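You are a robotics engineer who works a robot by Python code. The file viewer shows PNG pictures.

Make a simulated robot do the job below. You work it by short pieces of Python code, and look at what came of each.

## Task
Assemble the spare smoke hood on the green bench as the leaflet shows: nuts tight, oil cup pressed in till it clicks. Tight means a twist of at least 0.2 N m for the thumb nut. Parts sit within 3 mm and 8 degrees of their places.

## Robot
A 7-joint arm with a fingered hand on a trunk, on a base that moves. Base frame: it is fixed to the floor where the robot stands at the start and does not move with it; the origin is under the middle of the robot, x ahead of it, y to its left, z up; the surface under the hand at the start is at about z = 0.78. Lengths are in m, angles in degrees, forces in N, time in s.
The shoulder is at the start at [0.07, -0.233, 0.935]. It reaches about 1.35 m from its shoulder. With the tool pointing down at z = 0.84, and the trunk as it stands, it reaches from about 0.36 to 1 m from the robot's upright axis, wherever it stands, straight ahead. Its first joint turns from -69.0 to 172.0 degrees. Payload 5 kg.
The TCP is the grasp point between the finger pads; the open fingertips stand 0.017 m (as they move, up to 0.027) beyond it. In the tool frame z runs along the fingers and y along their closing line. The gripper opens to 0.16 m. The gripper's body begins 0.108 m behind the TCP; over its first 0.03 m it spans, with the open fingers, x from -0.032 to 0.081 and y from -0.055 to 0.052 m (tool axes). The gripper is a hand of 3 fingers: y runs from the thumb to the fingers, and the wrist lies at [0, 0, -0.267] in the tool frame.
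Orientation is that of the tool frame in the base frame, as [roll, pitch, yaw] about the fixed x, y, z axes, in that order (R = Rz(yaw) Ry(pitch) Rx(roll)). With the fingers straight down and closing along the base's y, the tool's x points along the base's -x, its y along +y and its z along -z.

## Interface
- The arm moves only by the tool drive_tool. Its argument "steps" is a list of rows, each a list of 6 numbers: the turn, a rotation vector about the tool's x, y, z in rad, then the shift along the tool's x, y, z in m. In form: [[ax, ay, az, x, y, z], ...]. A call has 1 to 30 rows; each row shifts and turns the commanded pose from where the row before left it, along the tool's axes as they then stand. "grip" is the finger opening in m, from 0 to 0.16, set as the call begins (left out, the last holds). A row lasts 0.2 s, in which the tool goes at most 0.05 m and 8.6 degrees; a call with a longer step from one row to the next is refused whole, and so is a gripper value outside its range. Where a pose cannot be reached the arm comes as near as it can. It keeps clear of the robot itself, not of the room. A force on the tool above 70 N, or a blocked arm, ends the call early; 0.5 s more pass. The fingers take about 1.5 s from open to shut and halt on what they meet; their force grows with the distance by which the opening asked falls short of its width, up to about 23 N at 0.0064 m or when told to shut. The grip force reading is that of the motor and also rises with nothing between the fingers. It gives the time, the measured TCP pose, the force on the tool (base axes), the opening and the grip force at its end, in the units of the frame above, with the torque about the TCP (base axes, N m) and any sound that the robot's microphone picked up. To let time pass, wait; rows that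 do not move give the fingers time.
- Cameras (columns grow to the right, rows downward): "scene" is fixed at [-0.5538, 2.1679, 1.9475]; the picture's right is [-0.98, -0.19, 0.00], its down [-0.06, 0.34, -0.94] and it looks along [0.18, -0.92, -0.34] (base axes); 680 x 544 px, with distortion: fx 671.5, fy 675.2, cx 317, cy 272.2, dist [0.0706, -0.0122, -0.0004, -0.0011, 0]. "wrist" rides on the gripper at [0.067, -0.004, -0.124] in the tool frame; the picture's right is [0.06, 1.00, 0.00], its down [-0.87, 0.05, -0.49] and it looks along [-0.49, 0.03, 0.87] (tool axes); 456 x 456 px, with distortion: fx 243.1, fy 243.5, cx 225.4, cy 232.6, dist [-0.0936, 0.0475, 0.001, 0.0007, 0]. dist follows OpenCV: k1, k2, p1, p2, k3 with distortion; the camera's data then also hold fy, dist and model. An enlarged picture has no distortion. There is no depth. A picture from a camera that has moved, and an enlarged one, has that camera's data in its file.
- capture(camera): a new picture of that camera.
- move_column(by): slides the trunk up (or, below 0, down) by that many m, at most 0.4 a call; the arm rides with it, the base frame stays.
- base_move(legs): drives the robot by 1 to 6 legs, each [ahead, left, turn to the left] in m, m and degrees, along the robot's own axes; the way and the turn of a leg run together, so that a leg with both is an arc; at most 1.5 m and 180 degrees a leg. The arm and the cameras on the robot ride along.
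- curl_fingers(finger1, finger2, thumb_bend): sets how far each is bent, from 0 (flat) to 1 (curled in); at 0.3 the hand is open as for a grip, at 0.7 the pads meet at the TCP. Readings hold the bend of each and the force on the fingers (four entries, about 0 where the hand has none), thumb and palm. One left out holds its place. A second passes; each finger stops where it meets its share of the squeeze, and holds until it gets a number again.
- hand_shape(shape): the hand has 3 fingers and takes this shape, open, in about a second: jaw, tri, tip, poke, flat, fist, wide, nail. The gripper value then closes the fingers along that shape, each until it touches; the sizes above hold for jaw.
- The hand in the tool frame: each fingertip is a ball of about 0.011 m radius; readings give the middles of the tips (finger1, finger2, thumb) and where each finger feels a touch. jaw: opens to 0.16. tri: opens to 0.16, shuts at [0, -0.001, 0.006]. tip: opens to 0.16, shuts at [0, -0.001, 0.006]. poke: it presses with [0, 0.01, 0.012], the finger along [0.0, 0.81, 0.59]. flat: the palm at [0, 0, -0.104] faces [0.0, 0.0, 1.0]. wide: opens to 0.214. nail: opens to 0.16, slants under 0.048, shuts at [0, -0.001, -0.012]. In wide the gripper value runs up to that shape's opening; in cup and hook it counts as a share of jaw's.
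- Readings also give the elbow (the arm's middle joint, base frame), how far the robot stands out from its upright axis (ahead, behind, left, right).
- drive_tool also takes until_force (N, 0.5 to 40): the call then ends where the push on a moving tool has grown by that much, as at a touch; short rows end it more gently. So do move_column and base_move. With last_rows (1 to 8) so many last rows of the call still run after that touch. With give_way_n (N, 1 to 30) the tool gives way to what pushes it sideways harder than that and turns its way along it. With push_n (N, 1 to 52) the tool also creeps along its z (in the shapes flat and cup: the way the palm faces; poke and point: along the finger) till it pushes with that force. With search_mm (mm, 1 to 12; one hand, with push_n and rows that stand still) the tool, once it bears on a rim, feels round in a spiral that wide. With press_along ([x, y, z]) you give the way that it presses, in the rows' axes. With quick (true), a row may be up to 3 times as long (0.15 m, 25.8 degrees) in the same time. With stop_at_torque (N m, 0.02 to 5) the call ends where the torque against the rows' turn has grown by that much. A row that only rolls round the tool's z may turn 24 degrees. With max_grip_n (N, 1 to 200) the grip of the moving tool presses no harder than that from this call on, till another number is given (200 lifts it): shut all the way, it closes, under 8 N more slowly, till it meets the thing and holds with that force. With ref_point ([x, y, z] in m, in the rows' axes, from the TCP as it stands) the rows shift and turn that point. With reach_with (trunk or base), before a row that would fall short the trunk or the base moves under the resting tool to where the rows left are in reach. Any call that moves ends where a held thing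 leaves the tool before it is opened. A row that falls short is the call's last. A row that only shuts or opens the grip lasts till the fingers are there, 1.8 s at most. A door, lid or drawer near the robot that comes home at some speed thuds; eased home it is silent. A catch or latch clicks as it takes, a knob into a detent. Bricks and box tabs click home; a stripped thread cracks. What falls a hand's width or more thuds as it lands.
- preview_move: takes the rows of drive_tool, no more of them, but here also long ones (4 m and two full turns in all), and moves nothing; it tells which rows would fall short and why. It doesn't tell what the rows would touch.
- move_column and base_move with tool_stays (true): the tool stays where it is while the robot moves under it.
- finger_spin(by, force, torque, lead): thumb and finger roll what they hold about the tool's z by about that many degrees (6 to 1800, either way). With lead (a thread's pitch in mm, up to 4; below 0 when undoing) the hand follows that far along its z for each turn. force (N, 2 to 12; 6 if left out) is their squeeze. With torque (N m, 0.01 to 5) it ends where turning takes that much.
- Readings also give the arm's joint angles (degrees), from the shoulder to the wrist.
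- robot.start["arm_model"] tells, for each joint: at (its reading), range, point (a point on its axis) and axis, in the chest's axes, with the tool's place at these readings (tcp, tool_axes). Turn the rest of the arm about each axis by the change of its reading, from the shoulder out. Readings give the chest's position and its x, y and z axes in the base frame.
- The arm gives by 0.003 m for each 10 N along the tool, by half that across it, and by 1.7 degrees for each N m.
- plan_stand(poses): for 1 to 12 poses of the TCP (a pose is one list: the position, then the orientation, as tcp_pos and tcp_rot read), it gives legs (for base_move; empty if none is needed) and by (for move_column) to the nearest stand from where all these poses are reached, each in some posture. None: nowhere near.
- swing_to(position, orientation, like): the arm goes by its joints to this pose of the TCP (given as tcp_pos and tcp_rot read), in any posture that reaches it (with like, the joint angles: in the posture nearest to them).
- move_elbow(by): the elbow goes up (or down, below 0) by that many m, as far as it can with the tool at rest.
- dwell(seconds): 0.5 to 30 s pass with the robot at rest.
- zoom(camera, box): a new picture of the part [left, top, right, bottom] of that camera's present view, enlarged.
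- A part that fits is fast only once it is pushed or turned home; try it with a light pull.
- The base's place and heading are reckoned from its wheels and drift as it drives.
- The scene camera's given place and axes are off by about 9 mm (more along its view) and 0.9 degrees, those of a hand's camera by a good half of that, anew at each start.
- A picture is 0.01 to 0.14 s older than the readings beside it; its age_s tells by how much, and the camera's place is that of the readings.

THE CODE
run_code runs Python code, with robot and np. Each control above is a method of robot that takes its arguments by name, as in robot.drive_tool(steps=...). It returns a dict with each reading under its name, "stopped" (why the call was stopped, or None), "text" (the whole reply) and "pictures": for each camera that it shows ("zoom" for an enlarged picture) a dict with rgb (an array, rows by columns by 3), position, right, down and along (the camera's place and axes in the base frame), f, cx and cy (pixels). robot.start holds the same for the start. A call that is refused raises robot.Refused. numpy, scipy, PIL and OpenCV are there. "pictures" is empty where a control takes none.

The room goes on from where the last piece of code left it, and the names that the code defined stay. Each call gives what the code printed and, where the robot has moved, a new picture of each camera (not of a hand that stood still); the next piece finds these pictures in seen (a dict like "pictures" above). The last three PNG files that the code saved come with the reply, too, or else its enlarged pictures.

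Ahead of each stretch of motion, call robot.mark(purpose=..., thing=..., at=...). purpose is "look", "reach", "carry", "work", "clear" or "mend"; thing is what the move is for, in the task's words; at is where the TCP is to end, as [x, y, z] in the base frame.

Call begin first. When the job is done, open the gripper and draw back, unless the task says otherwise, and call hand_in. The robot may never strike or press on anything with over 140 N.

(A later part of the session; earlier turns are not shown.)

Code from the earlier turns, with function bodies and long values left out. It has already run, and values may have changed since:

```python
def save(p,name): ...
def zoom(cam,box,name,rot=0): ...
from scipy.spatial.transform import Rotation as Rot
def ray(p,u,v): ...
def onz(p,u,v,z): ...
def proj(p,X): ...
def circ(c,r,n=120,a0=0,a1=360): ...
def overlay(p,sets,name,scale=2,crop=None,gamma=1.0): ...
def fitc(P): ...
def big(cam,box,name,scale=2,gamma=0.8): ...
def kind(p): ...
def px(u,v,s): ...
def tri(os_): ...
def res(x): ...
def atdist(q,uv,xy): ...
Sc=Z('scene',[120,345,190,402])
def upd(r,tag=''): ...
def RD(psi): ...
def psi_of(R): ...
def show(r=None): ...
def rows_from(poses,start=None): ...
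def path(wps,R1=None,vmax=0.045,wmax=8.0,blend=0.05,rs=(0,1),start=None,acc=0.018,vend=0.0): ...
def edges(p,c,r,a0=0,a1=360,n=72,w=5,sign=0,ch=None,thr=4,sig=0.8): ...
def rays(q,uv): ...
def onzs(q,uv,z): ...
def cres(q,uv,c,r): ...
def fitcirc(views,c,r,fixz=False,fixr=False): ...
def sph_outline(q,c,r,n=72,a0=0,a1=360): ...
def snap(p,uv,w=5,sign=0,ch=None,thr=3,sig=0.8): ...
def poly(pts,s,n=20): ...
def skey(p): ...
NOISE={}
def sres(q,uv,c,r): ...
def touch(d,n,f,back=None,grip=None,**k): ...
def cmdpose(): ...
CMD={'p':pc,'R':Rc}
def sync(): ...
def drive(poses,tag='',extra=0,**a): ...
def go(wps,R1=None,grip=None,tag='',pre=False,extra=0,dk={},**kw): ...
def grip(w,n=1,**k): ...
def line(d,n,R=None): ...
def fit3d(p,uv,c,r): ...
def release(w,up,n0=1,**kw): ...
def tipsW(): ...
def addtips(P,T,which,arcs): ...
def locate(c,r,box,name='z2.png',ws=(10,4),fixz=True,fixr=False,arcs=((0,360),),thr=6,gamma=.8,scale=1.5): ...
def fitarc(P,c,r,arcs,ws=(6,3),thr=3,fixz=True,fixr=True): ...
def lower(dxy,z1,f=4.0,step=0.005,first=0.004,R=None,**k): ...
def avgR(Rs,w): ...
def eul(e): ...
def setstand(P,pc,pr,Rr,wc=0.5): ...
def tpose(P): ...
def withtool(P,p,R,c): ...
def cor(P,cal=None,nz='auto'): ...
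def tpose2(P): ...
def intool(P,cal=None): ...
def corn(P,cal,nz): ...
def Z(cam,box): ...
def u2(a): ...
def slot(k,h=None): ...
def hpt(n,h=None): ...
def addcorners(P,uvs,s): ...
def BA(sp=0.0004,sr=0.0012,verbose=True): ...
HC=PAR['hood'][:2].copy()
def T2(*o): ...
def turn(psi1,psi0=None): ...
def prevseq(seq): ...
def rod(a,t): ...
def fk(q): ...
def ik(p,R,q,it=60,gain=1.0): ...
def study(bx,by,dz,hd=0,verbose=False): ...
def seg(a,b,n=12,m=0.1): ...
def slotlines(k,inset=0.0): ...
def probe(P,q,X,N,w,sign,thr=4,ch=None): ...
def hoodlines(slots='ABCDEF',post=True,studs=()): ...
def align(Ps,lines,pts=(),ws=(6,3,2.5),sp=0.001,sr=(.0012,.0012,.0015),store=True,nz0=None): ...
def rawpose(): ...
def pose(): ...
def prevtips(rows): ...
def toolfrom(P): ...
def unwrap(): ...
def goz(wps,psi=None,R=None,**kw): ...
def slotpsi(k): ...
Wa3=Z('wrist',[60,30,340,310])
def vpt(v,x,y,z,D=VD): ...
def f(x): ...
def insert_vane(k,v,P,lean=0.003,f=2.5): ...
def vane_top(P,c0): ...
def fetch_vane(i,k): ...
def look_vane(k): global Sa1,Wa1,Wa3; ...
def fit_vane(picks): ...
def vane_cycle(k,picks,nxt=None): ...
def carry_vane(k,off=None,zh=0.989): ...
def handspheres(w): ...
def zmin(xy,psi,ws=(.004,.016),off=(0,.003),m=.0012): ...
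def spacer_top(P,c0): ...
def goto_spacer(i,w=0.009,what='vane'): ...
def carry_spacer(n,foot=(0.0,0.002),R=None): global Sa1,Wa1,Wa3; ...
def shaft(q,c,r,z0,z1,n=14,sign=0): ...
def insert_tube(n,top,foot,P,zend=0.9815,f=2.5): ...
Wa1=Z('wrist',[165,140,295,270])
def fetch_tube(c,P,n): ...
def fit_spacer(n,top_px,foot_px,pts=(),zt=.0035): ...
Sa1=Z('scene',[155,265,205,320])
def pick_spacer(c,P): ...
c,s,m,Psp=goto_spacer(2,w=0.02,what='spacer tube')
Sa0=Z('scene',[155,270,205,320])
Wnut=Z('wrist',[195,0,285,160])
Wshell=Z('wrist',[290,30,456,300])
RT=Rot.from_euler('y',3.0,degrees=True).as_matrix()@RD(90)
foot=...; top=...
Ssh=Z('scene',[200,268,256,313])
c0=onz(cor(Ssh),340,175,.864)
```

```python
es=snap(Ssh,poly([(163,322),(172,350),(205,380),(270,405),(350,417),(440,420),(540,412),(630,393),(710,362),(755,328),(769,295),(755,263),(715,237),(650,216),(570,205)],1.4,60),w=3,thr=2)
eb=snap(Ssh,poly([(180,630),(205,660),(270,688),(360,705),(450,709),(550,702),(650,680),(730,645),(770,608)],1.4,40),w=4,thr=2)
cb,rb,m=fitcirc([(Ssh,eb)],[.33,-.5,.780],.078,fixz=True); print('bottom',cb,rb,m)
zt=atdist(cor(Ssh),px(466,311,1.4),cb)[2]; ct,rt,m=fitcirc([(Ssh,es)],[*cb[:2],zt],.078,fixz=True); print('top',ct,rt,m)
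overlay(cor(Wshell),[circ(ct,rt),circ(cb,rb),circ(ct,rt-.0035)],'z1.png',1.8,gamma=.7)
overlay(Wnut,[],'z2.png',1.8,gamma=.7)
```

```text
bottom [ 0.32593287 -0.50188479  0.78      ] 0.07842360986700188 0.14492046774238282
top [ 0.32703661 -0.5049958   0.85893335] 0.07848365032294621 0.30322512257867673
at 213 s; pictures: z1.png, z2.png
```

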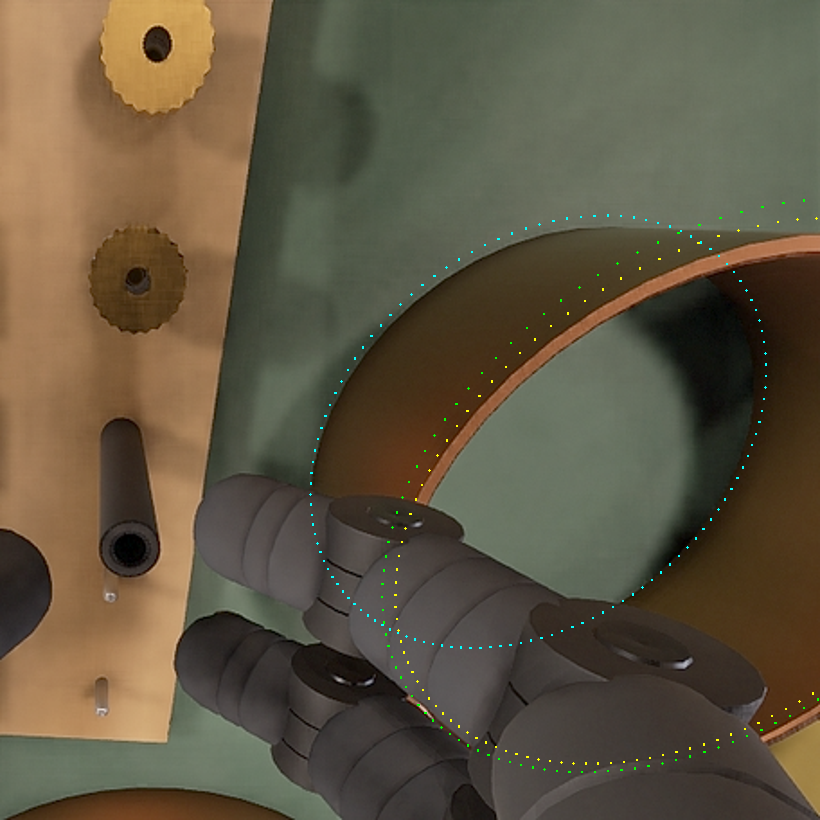

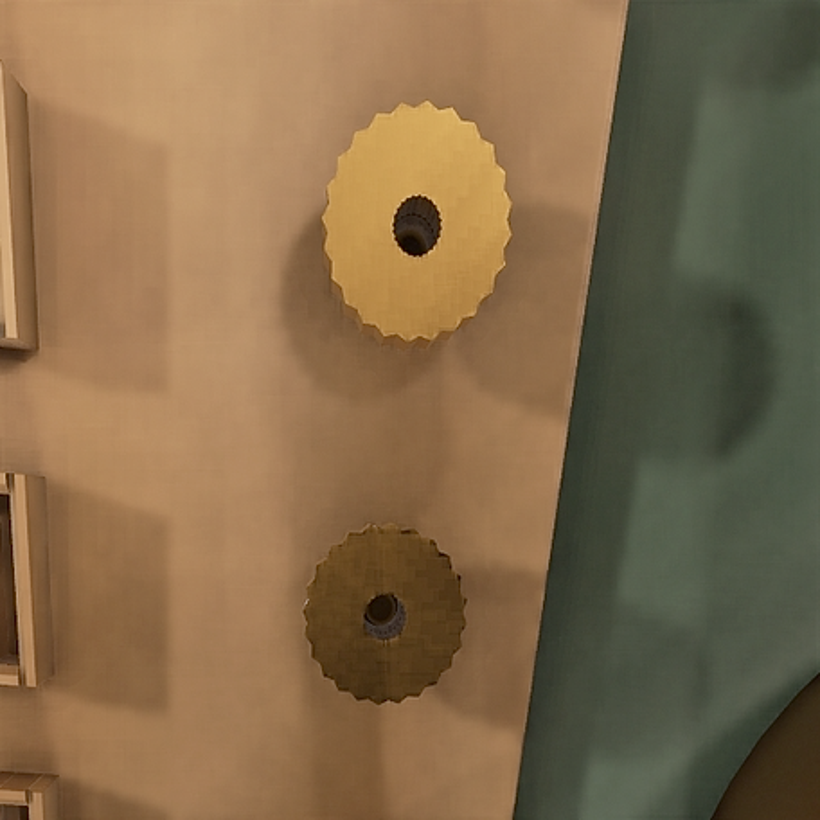

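```python
ew=snap(Wshell,poly([(418,498),(450,445),(500,385),(570,322),(650,275),(730,246),(800,236)],1.8,30),w=3,thr=5)
ct,rt,m=fitcirc([(Ssh,es),(Wshell,ew)],[.325,-.498,.862],.078); print(ct,rt,m)
p0=CMD['p'].copy()
robot.mark(purpose='clear',thing='spacer tube',at=[float(p0[0]),float(p0[1]),1.015])
release(0.02,[0,0,1.015-p0[2]])
robot.mark(purpose='reach',thing='copper shell',at=[float(ct[0]),float(ct[1]),0.853])
r=upd(robot.hand_shape(shape='wide'))
goz([[(p0[0]+ct[0])/2,(p0[1]+ct[1])/2,1.025],[ct[0],ct[1],.99],[ct[0],ct[1],.89]],90,blend=[.08,.05],grip=0.186)
c,r_,Psh,e=locate(ct,rt,[50,0,410,360],ws=(6,3),name='z1.png',scale=1.8)
Sa0=Z('scene',[155,270,205,320]); overlay(Sa0,[],'z2.png',1.1,gamma=.8)
```

```text
[ 0.32531215 -0.49909539  0.86135855] 0.07831223427377901 0.32839861295121947
t 214.9 pos [0.4145, -0.2568, 1.0147] rot [175.9, 0.5, -89.8] F [0.5, 0.7, -0.2] T [-0.02, 0.01, 0.01] w 0.0204 gf 0.1 stopped None
   tips [[0.0145, 0.0213, 0.0065], [-0.0155, 0.021, 0.006], [0.0005, -0.0221, 0.0049]] ff [0.0, 0.0, 0.1, 0.1, 0.0, 0.0] q [129.1, 30.6, -118.7, 121.3, -66.5, 28.6, -2.6] {"joints allow a turn about the tool's z of": [170.0, -170.0]}
   cmd [ 0.4155 -0.2578  1.015 ] psi -269.9
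t 218.4 pos [0.3228, -0.4963, 0.8923] rot [179.7, 0.2, -89.8] F [0.3, -0.1, 0.0] T [0.01, -0.02, 0.0] w 0.1855 gf 0.1 stopped None
   tips [[0.0141, 0.1036, -0.001], [-0.0146, 0.1044, -0.0024], [0.0008, -0.1051, -0.0028]] ff [0.1, 0.0, 0.0, 0.0, 0.0, 0.0] q [130.3, 59.0, -133.5, 136.5, -70.9, 8.1, -18.8] {"joints allow a turn about the tool's z of": [190.0, -150.0]}
   cmd [ 0.3253 -0.4991  0.89  ] psi 90.0
   circle [ 0.3273 -0.5001  0.8614] 0.0777 res 0.11 n 67 in tool [ 0.0033 -0.0032  0.0309]
at 218 s; pictures: scene, wrist, z1.png, z2.png
```

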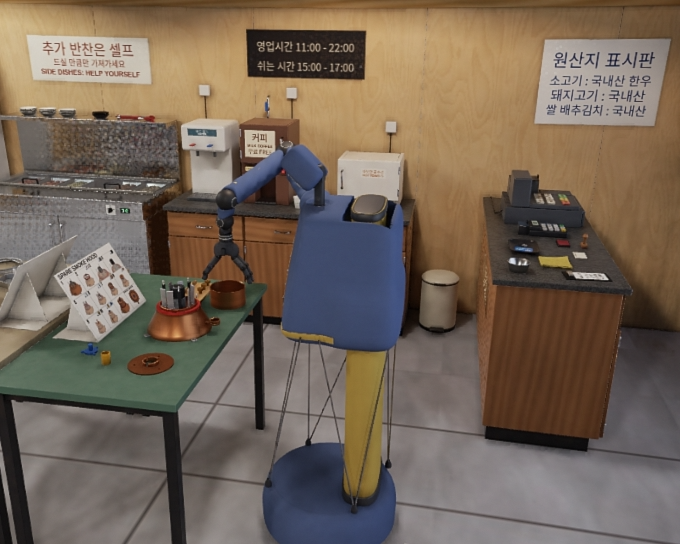

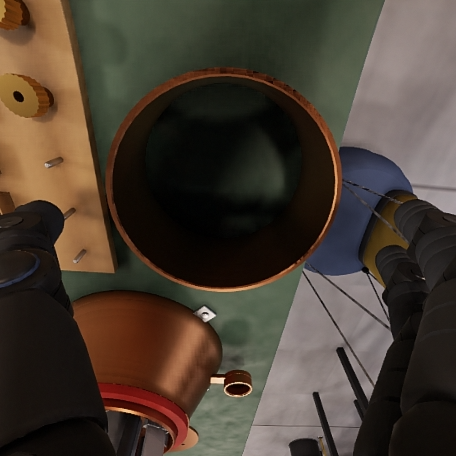

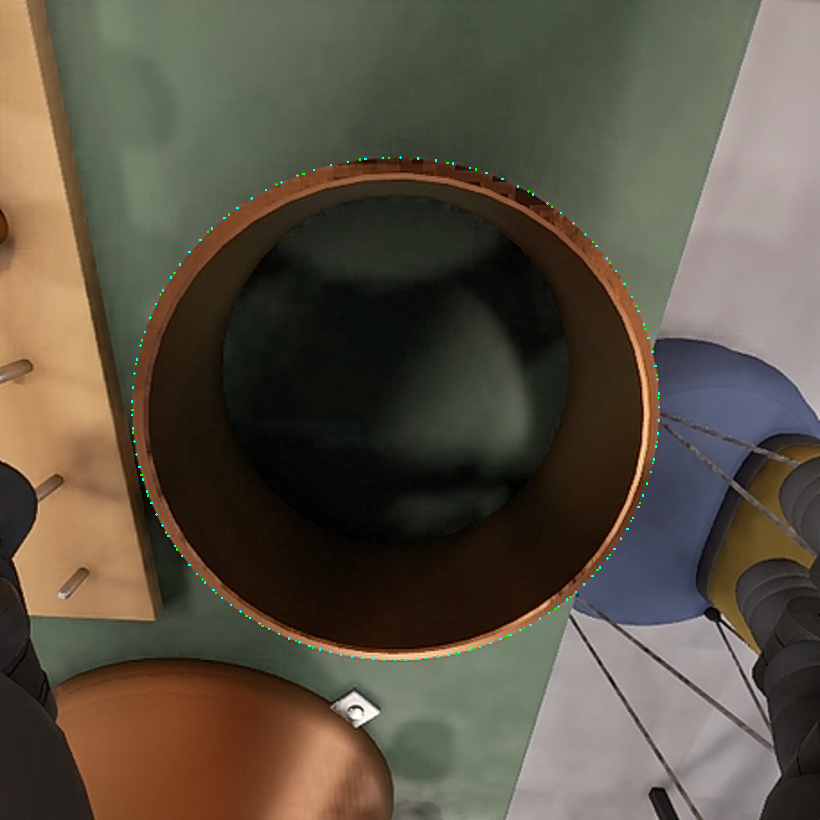

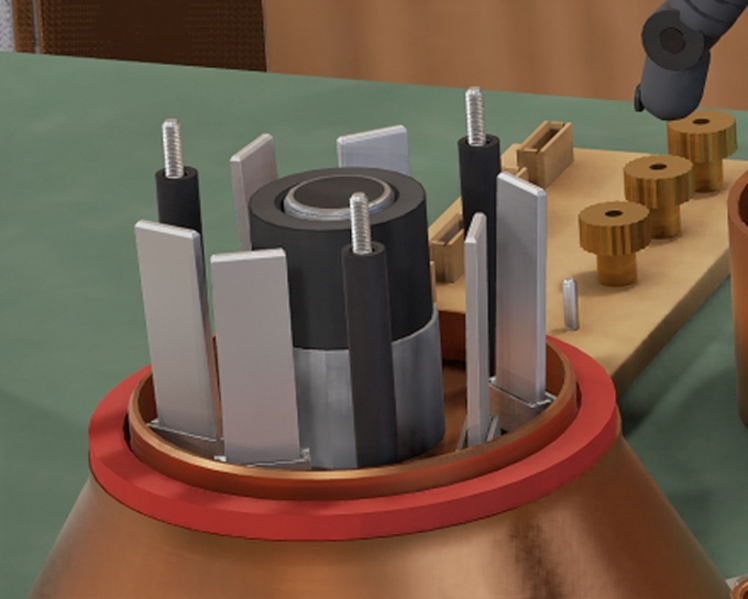

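```python
pt,Rt=tpose2(Psh); d=c[:2]-pt[:2]; print(d)
goz([[CMD['p'][0]+d[0],CMD['p'][1]+d[1],.875],[CMD['p'][0]+d[0],CMD['p'][1]+d[1],.8565]],grip=0.172,blend=.01,dk=dict(until_force=4.0),vmax=.005,acc=.005)
c,r_,Psh,e=locate(c,.078,[40,20,420,400],ws=(8,3),name='z1.png',scale=1.5,fixz=False,fixr=True)
```

```text
[ 0.00297653 -0.00201418]
t 220.3 pos [0.325, -0.5004, 0.8556] rot [179.7, 0.2, -89.8] F [-0.1, -0.8, 0.3] T [0.0, -0.01, 0.01] w 0.1706 gf 0.1 stopped None
   tips [[0.0146, 0.0968, 0.0026], [-0.0153, 0.0965, 0.0026], [0.0006, -0.0978, 0.0009]] ff [0.0, 0.0, 0.1, 0.0, 0.0, 0.0] q [124.4, 59.9, -131.5, 135.2, -71.0, 4.2, -20.1] {"joints allow a turn about the tool's z of": [190.0, -150.0]}
   cmd [ 0.3282 -0.5011  0.8563] psi 90.0
   circle [ 0.3266 -0.4997  0.8587] 0.078 res 0.73 n 47 in tool [-0.0013 -0.0001 -0.0031]
at 220 s; pictures: scene, wrist, z1.png
```

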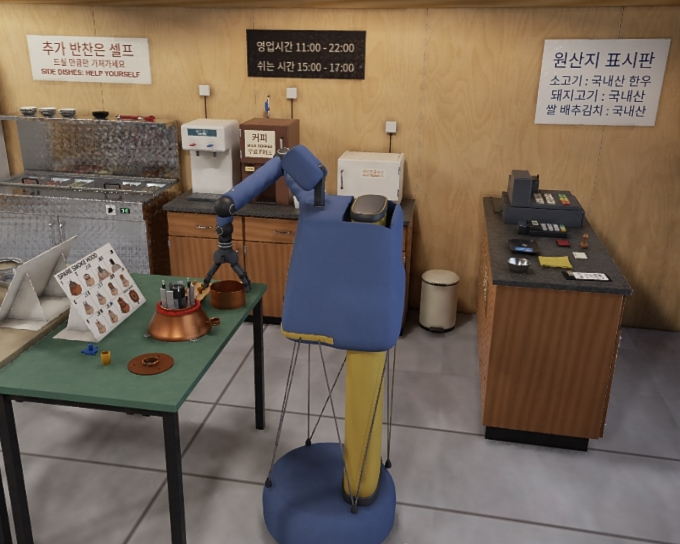

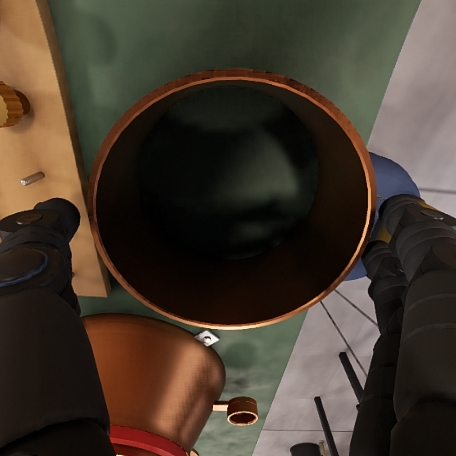

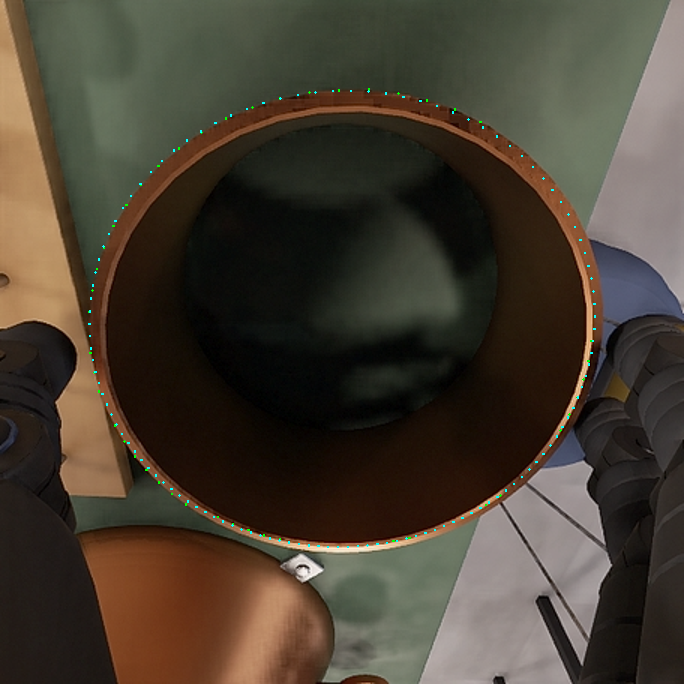

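```python
r=grip(0.0,1,max_grip_n=18)
if r['finger_force']<12: r=drive([],extra=2)
robot.mark(purpose='carry',thing='copper shell',at=[0.4387,-0.2091,0.959])
p0=CMD['p'].copy()
if min(r['finger forces'][:2])>3:
    r=goz([[p0[0],p0[1],1.085],[HC[0]+.001,HC[1],1.085],[HC[0]+.001,HC[1],1.068]],90,blend=[.10,.016],acc=0.010,vmax=.04)
    Wt=Z('wrist',[60,40,400,380]); Wt2=Z('wrist',[140,80,320,260]); St=Z('scene',[150,245,215,320])
    nz,O=align([Wt2],hoodlines(''),ws=(6,2.5))
    overlay(cor(Wt),[np.array([hpt(n)[:3] for n in('s0','s120','s240','post')])],'z1.png',2,gamma=.6); overlay(St,[],'z2.png',1.2,gamma=.8)
```

```text
t 221.8 pos [0.3251, -0.5005, 0.8558] rot [180.0, 0.2, -89.9] F [-0.7, -0.1, 1.6] T [-0.01, -0.13, 0.01] w 0.1552 gf 17.9 stopped None
   tips [[0.0151, 0.0855, 0.0068], [-0.0154, 0.0872, 0.0071], [0.0001, -0.0875, 0.0065]] ff [8.2, 9.0, 0.0, 0.0, 15.8, 0.0] q [124.5, 60.1, -131.5, 135.3, -70.9, 3.9, -20.1] {'mean force': [-0.79, 0.08, 0.48], 'touch': [[0.0146, 0.0768, 0.0004], [-0.0138, 0.0776, -0.0024], [-0.0007, -0.077, -0.0031]], "joints allow a turn about the tool's z of": [190.0, -150.0]}
   cmd [ 0.3282 -0.5011  0.8563] psi 90.0
t 225.6 pos [0.4379, -0.2075, 1.067] rot [179.9, -0.1, -89.9] F [0.5, -0.9, -4.0] T [-0.02, -0.01, 0.01] w 0.1553 gf 17.5 stopped None
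   tips [[0.0151, 0.0855, 0.0068], [-0.0147, 0.0852, 0.007], [0.0001, -0.0875, 0.0065]] ff [8.0, 8.7, 0.0, 0.1, 16.2, 0.0] q [131.8, 25.6, -115.6, 117.7, -67.6, 30.0, -0.5] {'touch': [[0.0141, 0.077, -0.0002], [-0.0137, 0.077, -0.0022], [-0.001, -0.0787, -0.0025]], "joints allow a turn about the tool's z of": [170.0, -180.0]}
   cmd [ 0.4397 -0.2091  1.068 ] psi 90.0
   align mrad,mm [-0.05  0.05  0.   -0.32 -0.65  0.29] n 46 med 0.09
at 226 s; pictures: scene, wrist, z1.png, z2.png
```

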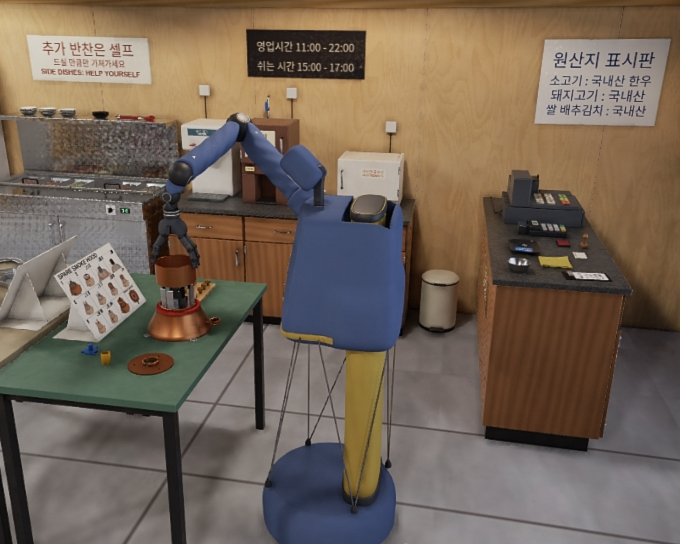

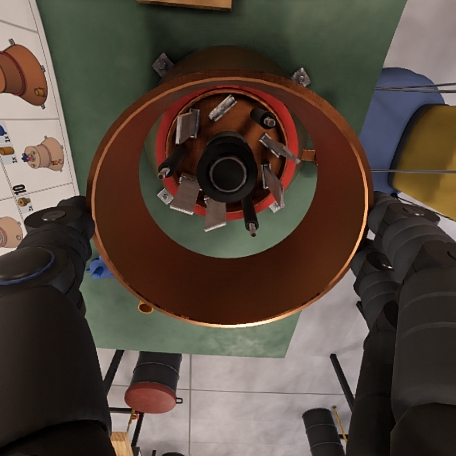

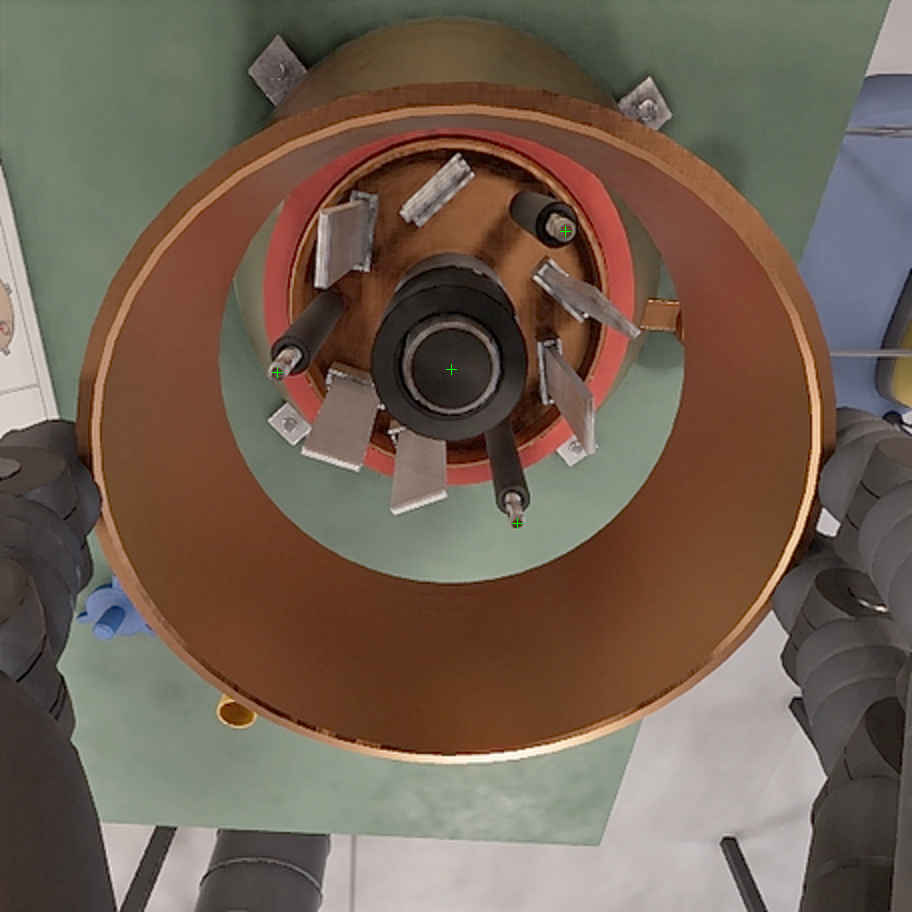

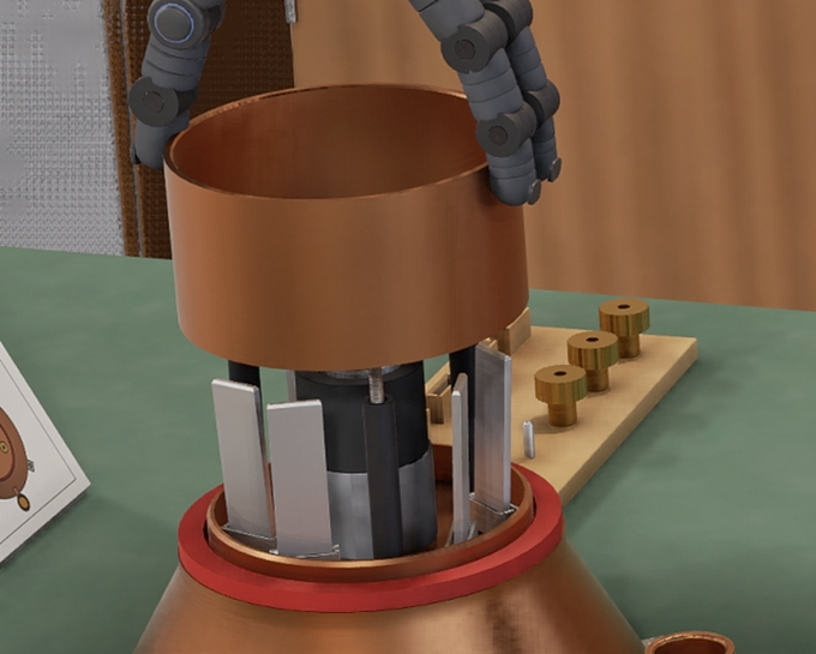

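```python
eo=np.concatenate([snap(Wt,poly([(78,400),(88,340),(120,262),(180,188),(250,135)],2,20),w=3),snap(Wt,poly([(690,150),(750,205),(800,275),(826,340),(834,390)],2,20),w=3),snap(Wt,poly([(170,650),(220,695)],2,6),w=3),snap(Wt,poly([(280,727),(350,753),(440,765),(530,759),(610,735),(690,690),(760,622)],2,25),w=3)])
ei=snap(Wt,poly([(232,270),(220,330),(222,400),(243,470),(290,533),(360,572),(440,583),(520,574),(600,535),(655,470),(682,390),(684,330),(672,275)],2,60),w=3)
pt,Rt=tpose2(Wt); ct,tl,m=fit3d(Wt,eo,pt+[0,0,.004],.0782); print('top',ct,tl,m,Rt.T@(ct-pt))
ct2,_,m=fitcirc([(Wt,eo)],ct,.0782,fixr=True); print(ct2,m)
cb,rb,m=fitcirc([(Wt,ei)],ct2-[0,0,.0795],.0745,fixz=True); print('bottom',cb,rb,m,'off',cb[:2]-HC)
overlay(cor(St),[circ(ct2,.0782),circ(cb-[0,0,.0015],.0782)],'z2.png',1.2,gamma=.8)
```

```text
top [ 0.43942807 -0.20680715  1.07089571] [0.23941391 0.7620485 ] 0.047702886192574345 [-0.00183953  0.00021762 -0.00317642]
[ 0.43926044 -0.20722827  1.07049347] 0.32971101541237274
bottom [ 0.43907837 -0.20828203  0.99099347] 0.07456182590820346 0.10771860792013215 off [0.00037079 0.00077568]
at 226 s; pictures: z2.png
```

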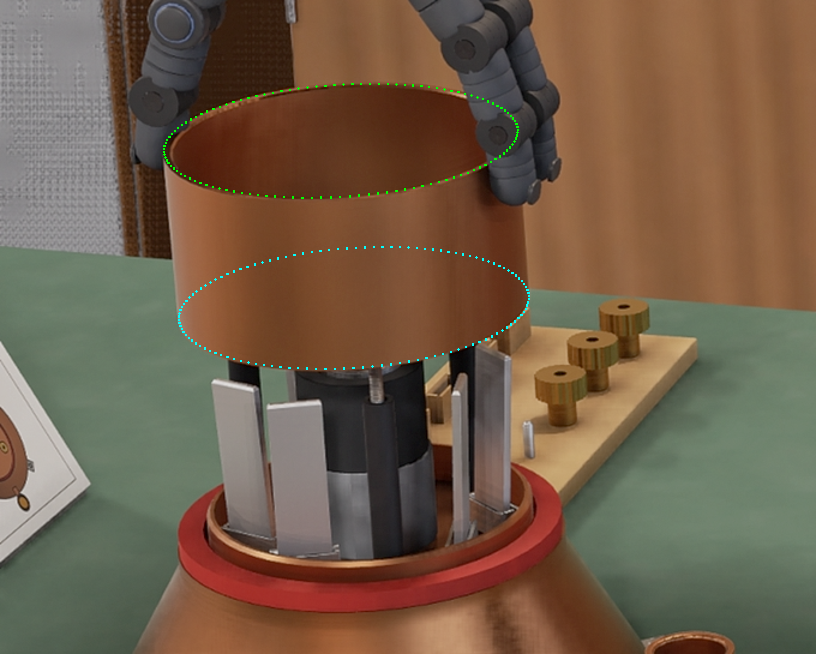

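```python
Rc=Rot.from_rotvec(np.radians([.76,-.24,0])).as_matrix()@CMD['R']
r=lower([-.0007,-.0018],0.957,f=5.0,first=0.003,R=Rc)
St=Z('scene',[150,255,215,320]); overlay(cor(St),[circ([*HC,.9645],.0782,60),circ([*HC,.883],.0782,60,20,200)],'z2.png',1.3,gamma=.8)
Wt=Z('wrist',[60,40,400,380]); overlay(Wt,[],'z1.png',1.6,gamma=.6)
```

```text
t 230.9 pos [0.4382, -0.2117, 0.9618] rot [-179.7, 0.8, -89.8] F [0.7, 0.2, -2.5] T [-0.03, 0.01, 0.01] w 0.1553 gf 17.7 stopped stopped in row 23: the force on the tool changed by as much as was asked; the commanded pose now lies on the row's line, as far along as the tool got
   tips [[0.0151, 0.0855, 0.0068], [-0.0147, 0.0852, 0.007], [0.0001, -0.0875, 0.0065]] ff [8.3, 8.5, 0.0, 0.0, 16.1, 0.0] q [124.2, 25.8, -118.8, 120.3, -63.3, 19.6, 1.5] {'touch': [[0.0137, 0.0775, 0.0002], [-0.0134, 0.0774, -0.0023], [-0.0006, -0.0777, -0.0023]], "joints allow a turn about the tool's z of": [170.0, -180.0], 'stopped in row 23': "the force on the tool changed by as much as was asked; the commanded pose now lies on the row's line, as far along as the tool got"}
   cmd [ 0.4397 -0.2119  0.9613] psi 89.9
at 231 s; pictures: scene, wrist, z2.png, z1.png
```

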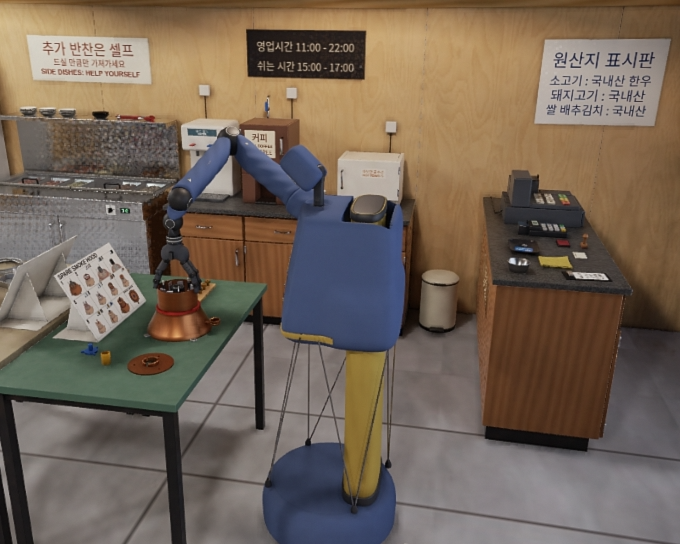

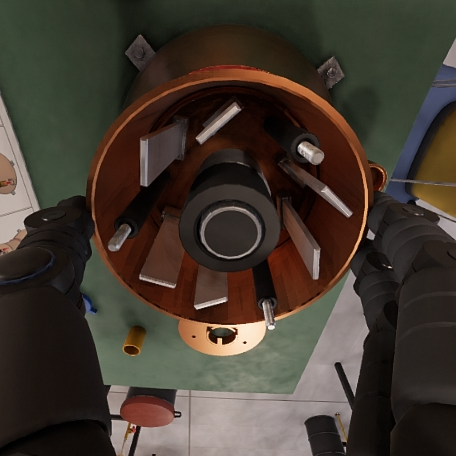

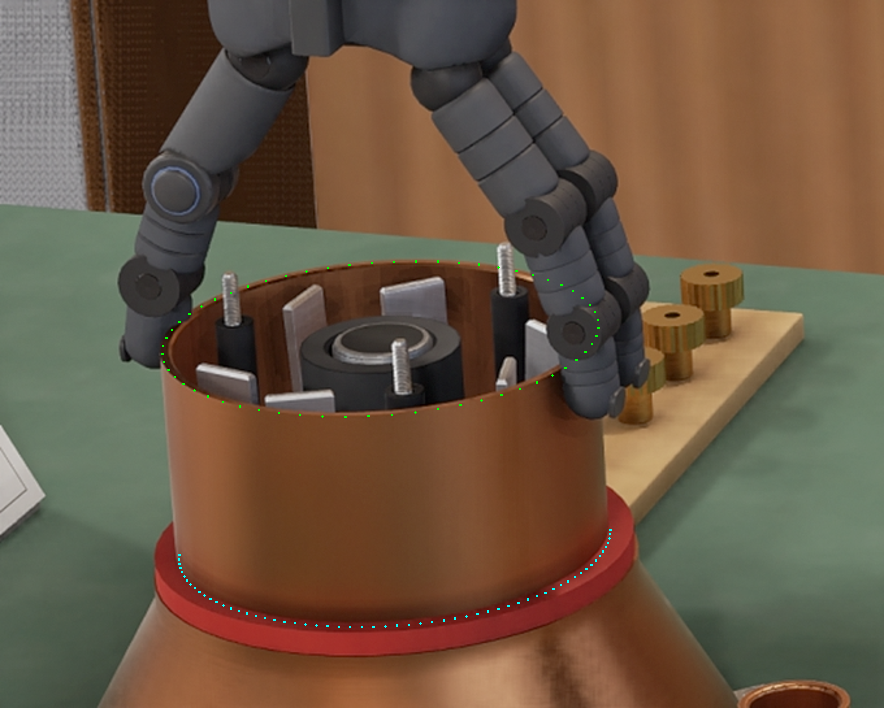

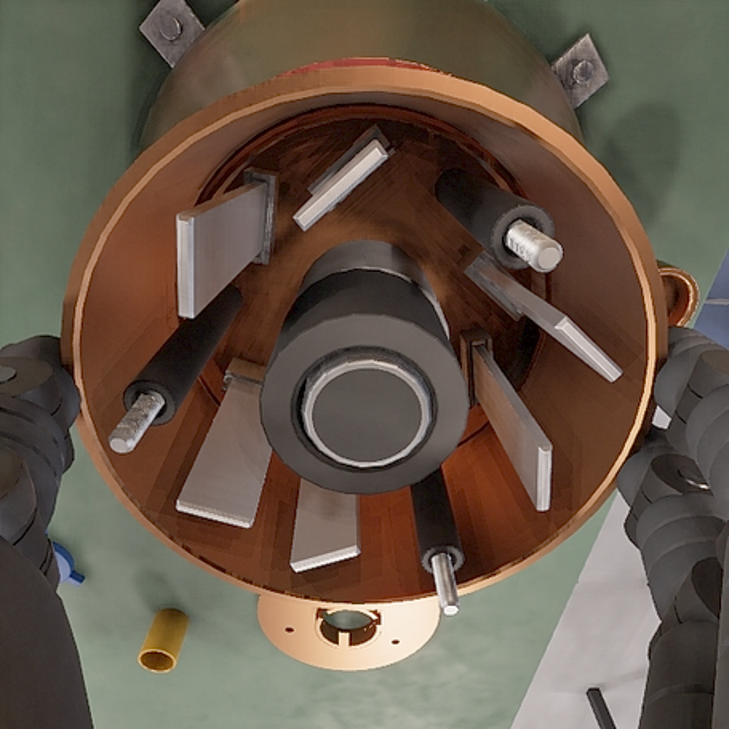

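```python
Sl2=Z('scene',[122,348,180,380]); q=cor(Sc)
H=np.array([onz(q,*px(*a,1.5),.784) for a in[(212,284),(568,341),(562,160)]]); lc=H.mean(0)
print(lc,np.linalg.norm(H-lc,axis=1),np.degrees(np.arctan2((H-lc)[:,1],(H-lc)[:,0])))
ec=snap(Sc,poly([(324,228),(333,205),(365,186)],1.5,8),w=3); ec=np.r_[ec,snap(Sc,poly([(415,168),(470,161),(520,167),(552,183)],1.5,14),w=3),snap(Sc,poly([(410,273),(470,266),(520,250),(555,225)],1.5,14),w=3)]
zc=atdist(q,px(444,218,1.5),lc)[2]; print('collar top',zc,fitcirc([(Sc,ec)],[*lc[:2],zc],.028,fixz=True))
for a in[(390,258),(394,178),(552,203)]:
    X=onz(q,*px(*a,1.5),zc); print('slot',np.degrees(np.arctan2(X[1]-lc[1],X[0]-lc[0])).round(1))
overlay(cor(Sl2),[H,circ([*lc[:2],zc],.028,40),circ(lc,.0782)],'z1.png',1.5,gamma=.8)
```

```text
[0.42842617 0.10461077 0.784     ] [0.05805912 0.05808639 0.05813014] [ 23.58836329 143.52297815 -96.42106296]
collar top 0.7960741403674654 (array([0.42894524, 0.10338712, 0.79607414]), np.float64(0.03010412981249399), np.float64(0.5088337202412547))
slot 78.7
slot -40.3
slot -151.2
at 231 s; pictures: z1.png
```

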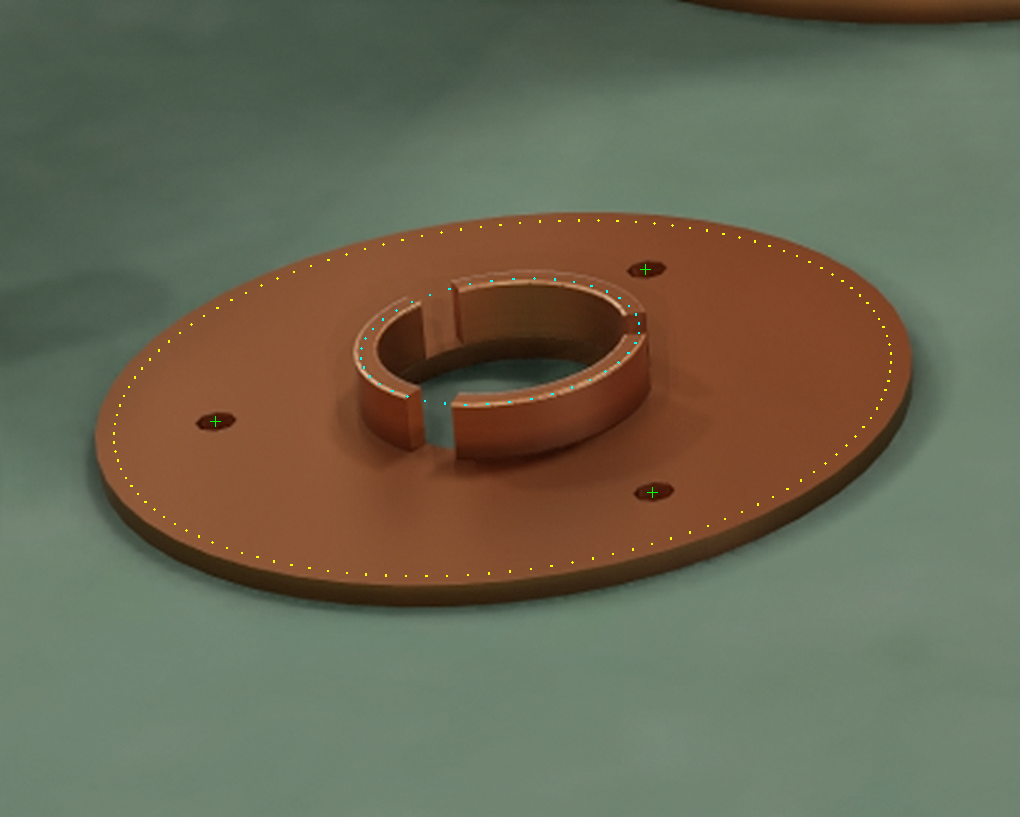

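```python
p0=CMD['p'].copy()
robot.mark(purpose='clear',thing='copper shell',at=[float(p0[0]),float(p0[1]),1.015])
release(0.172,[0,0,1.015-p0[2]],vend=.01)
tl_=np.array([.4284+.0025,.1046])
robot.mark(purpose='reach',thing='lid',at=[float(tl_[0]),float(tl_[1]),0.803])
goz([[p0[0],-.06,1.03],[*tl_,.97],[*tl_,.83]],89.6,blend=[.08,.07],grip=0.072)
Wl=Z('wrist',[90,40,370,320]); Wl2=Z('wrist',[165,140,295,270]); Wl3=Z('wrist',[195,65,275,145])
overlay(cor(Wl),[H,circ([*lc[:2],zc],.030,60),circ(lc,.082)],'z1.png',2,gamma=.8)
```

```text
t 233.4 pos [0.4359, -0.2117, 1.015] rot [-179.8, 0.8, -89.9] F [-0.1, -0.3, 0.5] T [-0.01, 0.03, 0.03] w 0.1692 gf 0.1 stopped None
   tips [[0.0147, 0.0974, 0.0035], [-0.0145, 0.0963, 0.0029], [0.0, -0.0987, 0.0019]] ff [0.1, 0.0, 0.0, 0.0, 0.0, 0.0] q [128.1, 26.5, -116.9, 119.6, -65.2, 24.5, 0.7] {"joints allow a turn about the tool's z of": [170.0, -180.0]}
   cmd [ 0.4397 -0.2119  1.015 ] psi 89.9
t 236.4 pos [0.4282, 0.1076, 0.8284] rot [179.9, 0.0, -90.4] F [-0.3, 0.2, -0.6] T [0.01, 0.03, 0.02] w 0.0712 gf 0.0 stopped None
   tips [[0.0156, 0.0456, 0.0058], [-0.0154, 0.0458, 0.0055], [0.0001, -0.0477, 0.0049]] ff [0.0, 0.0, 0.0, 0.0, 0.0, 0.1] q [110.9, -7.3, -116.2, 97.2, -59.0, 17.0, 14.9] {"joints allow a turn about the tool's z of": [160.0, -160.0]}
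   cmd [0.4309 0.1046 0.83  ] psi 89.6
at 236 s; pictures: scene, wrist, z1.png
```

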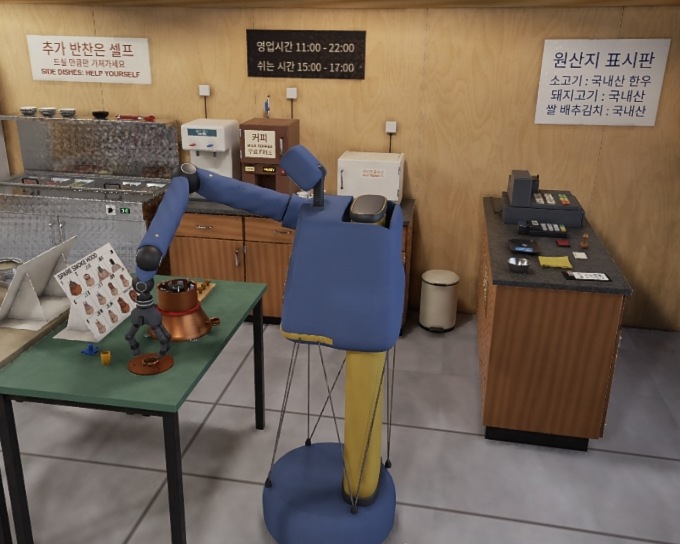

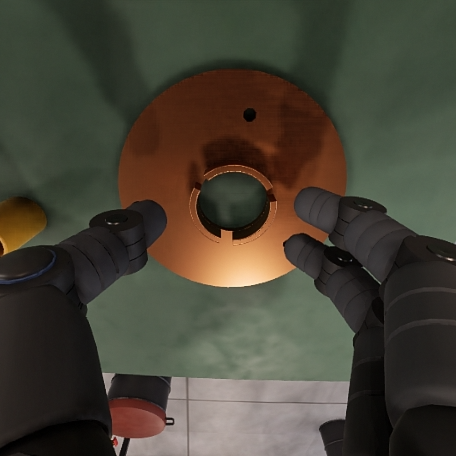

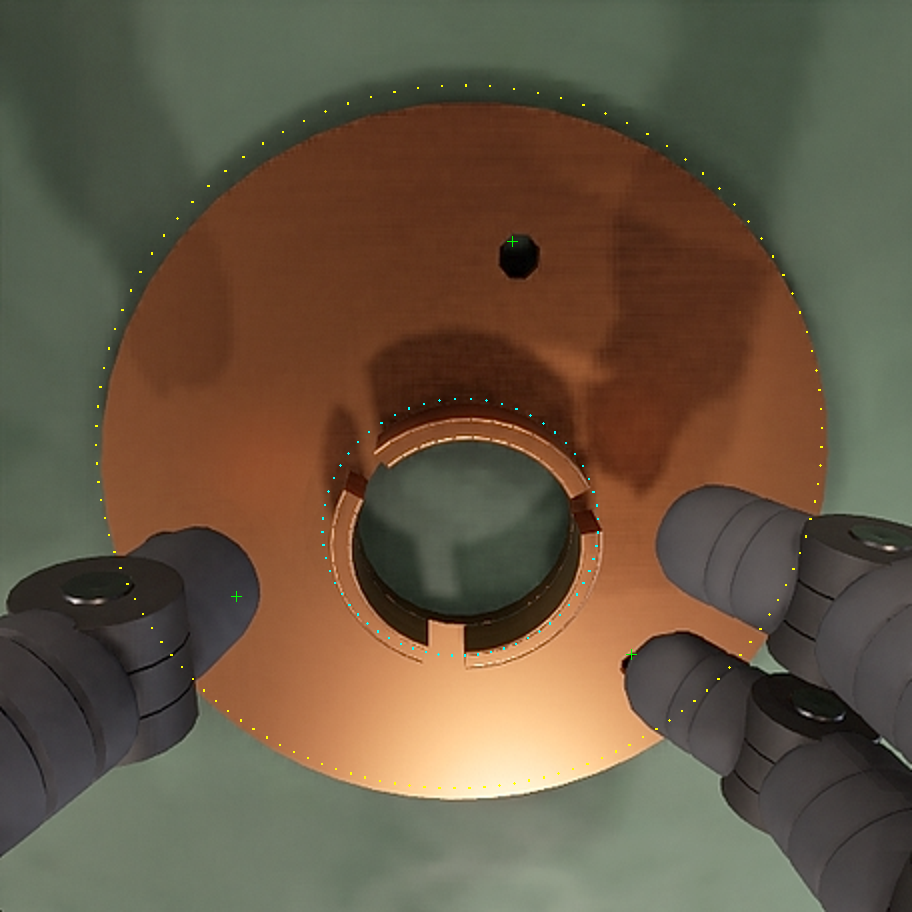

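```python
cl,rl,e,m=fitarc(Wl,[.428,.1075,.7835],.081,[(-185,5),(60,125)],ws=(6,3),fixr=False); print(cl,rl,m)
ch,rh,eh,m=fitarc(Wl3,onz(cor(Wl),*px(519,257,2),.7835),.0039,[(0,360)],ws=(5,3),fixr=False); print(ch,rh,m,np.linalg.norm(ch-cl),np.degrees(np.arctan2(ch[1]-cl[1],ch[0]-cl[0])))
cc,rc,ec,m=fitarc(Wl2,[*cl[:2],.7955],.029,[(-25,70),(100,190)],ws=(3,2),fixr=False); print(cc,rc,m)
for a,b in[((375,449),(345,486)),((588,491),(600,530)),((423,660),(467,666))]:
    A,B=onz(cor(Wl),*px(*a,2),.7955),onz(cor(Wl),*px(*b,2),.7955); X=(A+B)/2; print('slot',np.degrees(np.arctan2(X[1]-cl[1],X[0]-cl[0])).round(1),np.linalg.norm(A-B).round(4))
overlay(cor(Wl2),[ec,circ(cc,rc),circ(cc,.024)],'z1.png',1.8,gamma=.8)
```

```text
[0.4270486  0.10789659 0.7835    ] 0.08297733038082905 0.12395368742734933
[0.42029133 0.04957239 0.7835    ] 0.004005542267001858 0.7107162157041911 0.05871434123246066 -96.60866179086341
[0.42696682 0.1083568  0.7955    ] 0.029362352772715667 0.05674231599252366
slot -37.3 0.0103
slot -157.6 0.0095
slot 84.5 0.0107
at 236 s; pictures: z1.png
```

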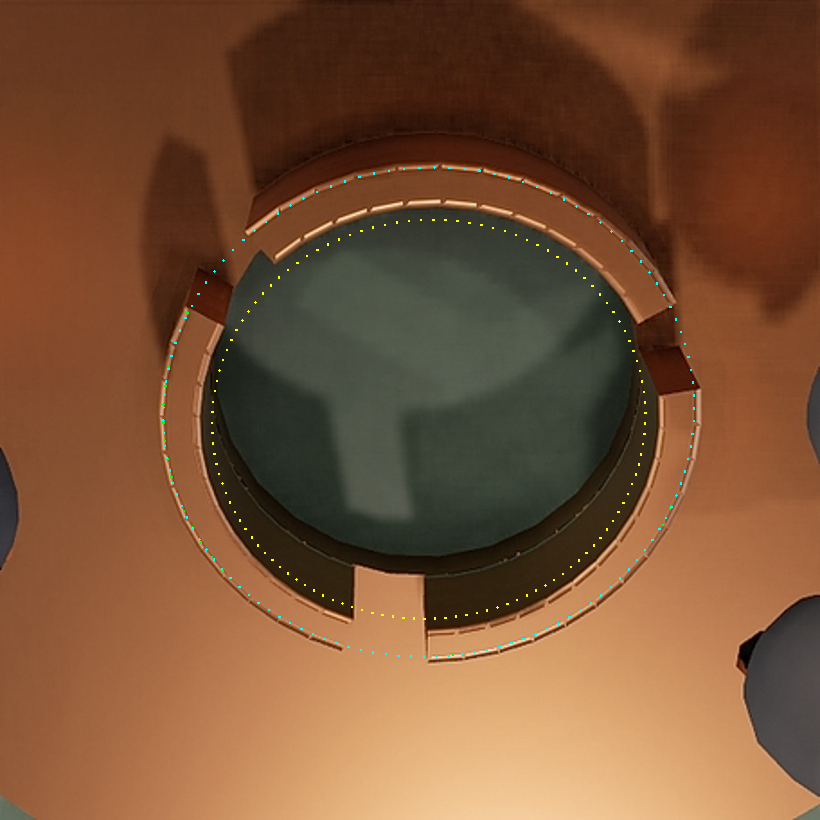

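```python
pt,Rt=tpose2(Wl); d=np.array([.427,.1071])+[.0025,0]-pt[:2]; print(d)
p0=CMD['p'].copy(); xy=p0[:2]+d
ps=[(np.r_[p0[:2]+d*.6,.825],CMD['R'])]+[(np.r_[xy,z],CMD['R']) for z in(.82,.815,.811,.808,.806,.804,.802,.800,.798)]
ps+=[(ps[-1][0]+[0,0,.0006],CMD['R'])]
r=drive(ps,until_force=2.5,last_rows=1,grip=0.066); print(r.get('touch'))
Wl=Z('wrist',[90,40,370,320]); overlay(Wl,[],'z1.png',1.3,gamma=.8)
Sl3=Z('scene',[122,335,180,381]); overlay(Sl3,[],'z2.png',1.3,gamma=.8)
```

```text
[-0.00103226  0.00109073]
t 239.9 pos [0.4272, 0.1077, 0.8042] rot [-180.0, 0.0, -90.4] F [0.6, -0.6, -0.4] T [0.0, -0.02, 0.02] w 0.0662 gf 0.2 stopped None
   tips [[0.016, 0.0438, 0.0065], [-0.0152, 0.0445, 0.0063], [-0.0001, -0.0448, 0.0053]] ff [0.1, 0.0, 0.0, 0.0, 0.0, 0.0] q [109.0, -7.7, -117.2, 96.8, -58.5, 15.1, 14.8] {"joints allow a turn about the tool's z of": [160.0, -160.0], 'a touch in row 9; it went on from row 11': ''}
   cmd [0.43   0.1059 0.8046] psi 89.6
None
at 240 s; pictures: scene, wrist, z1.png, z2.png
```

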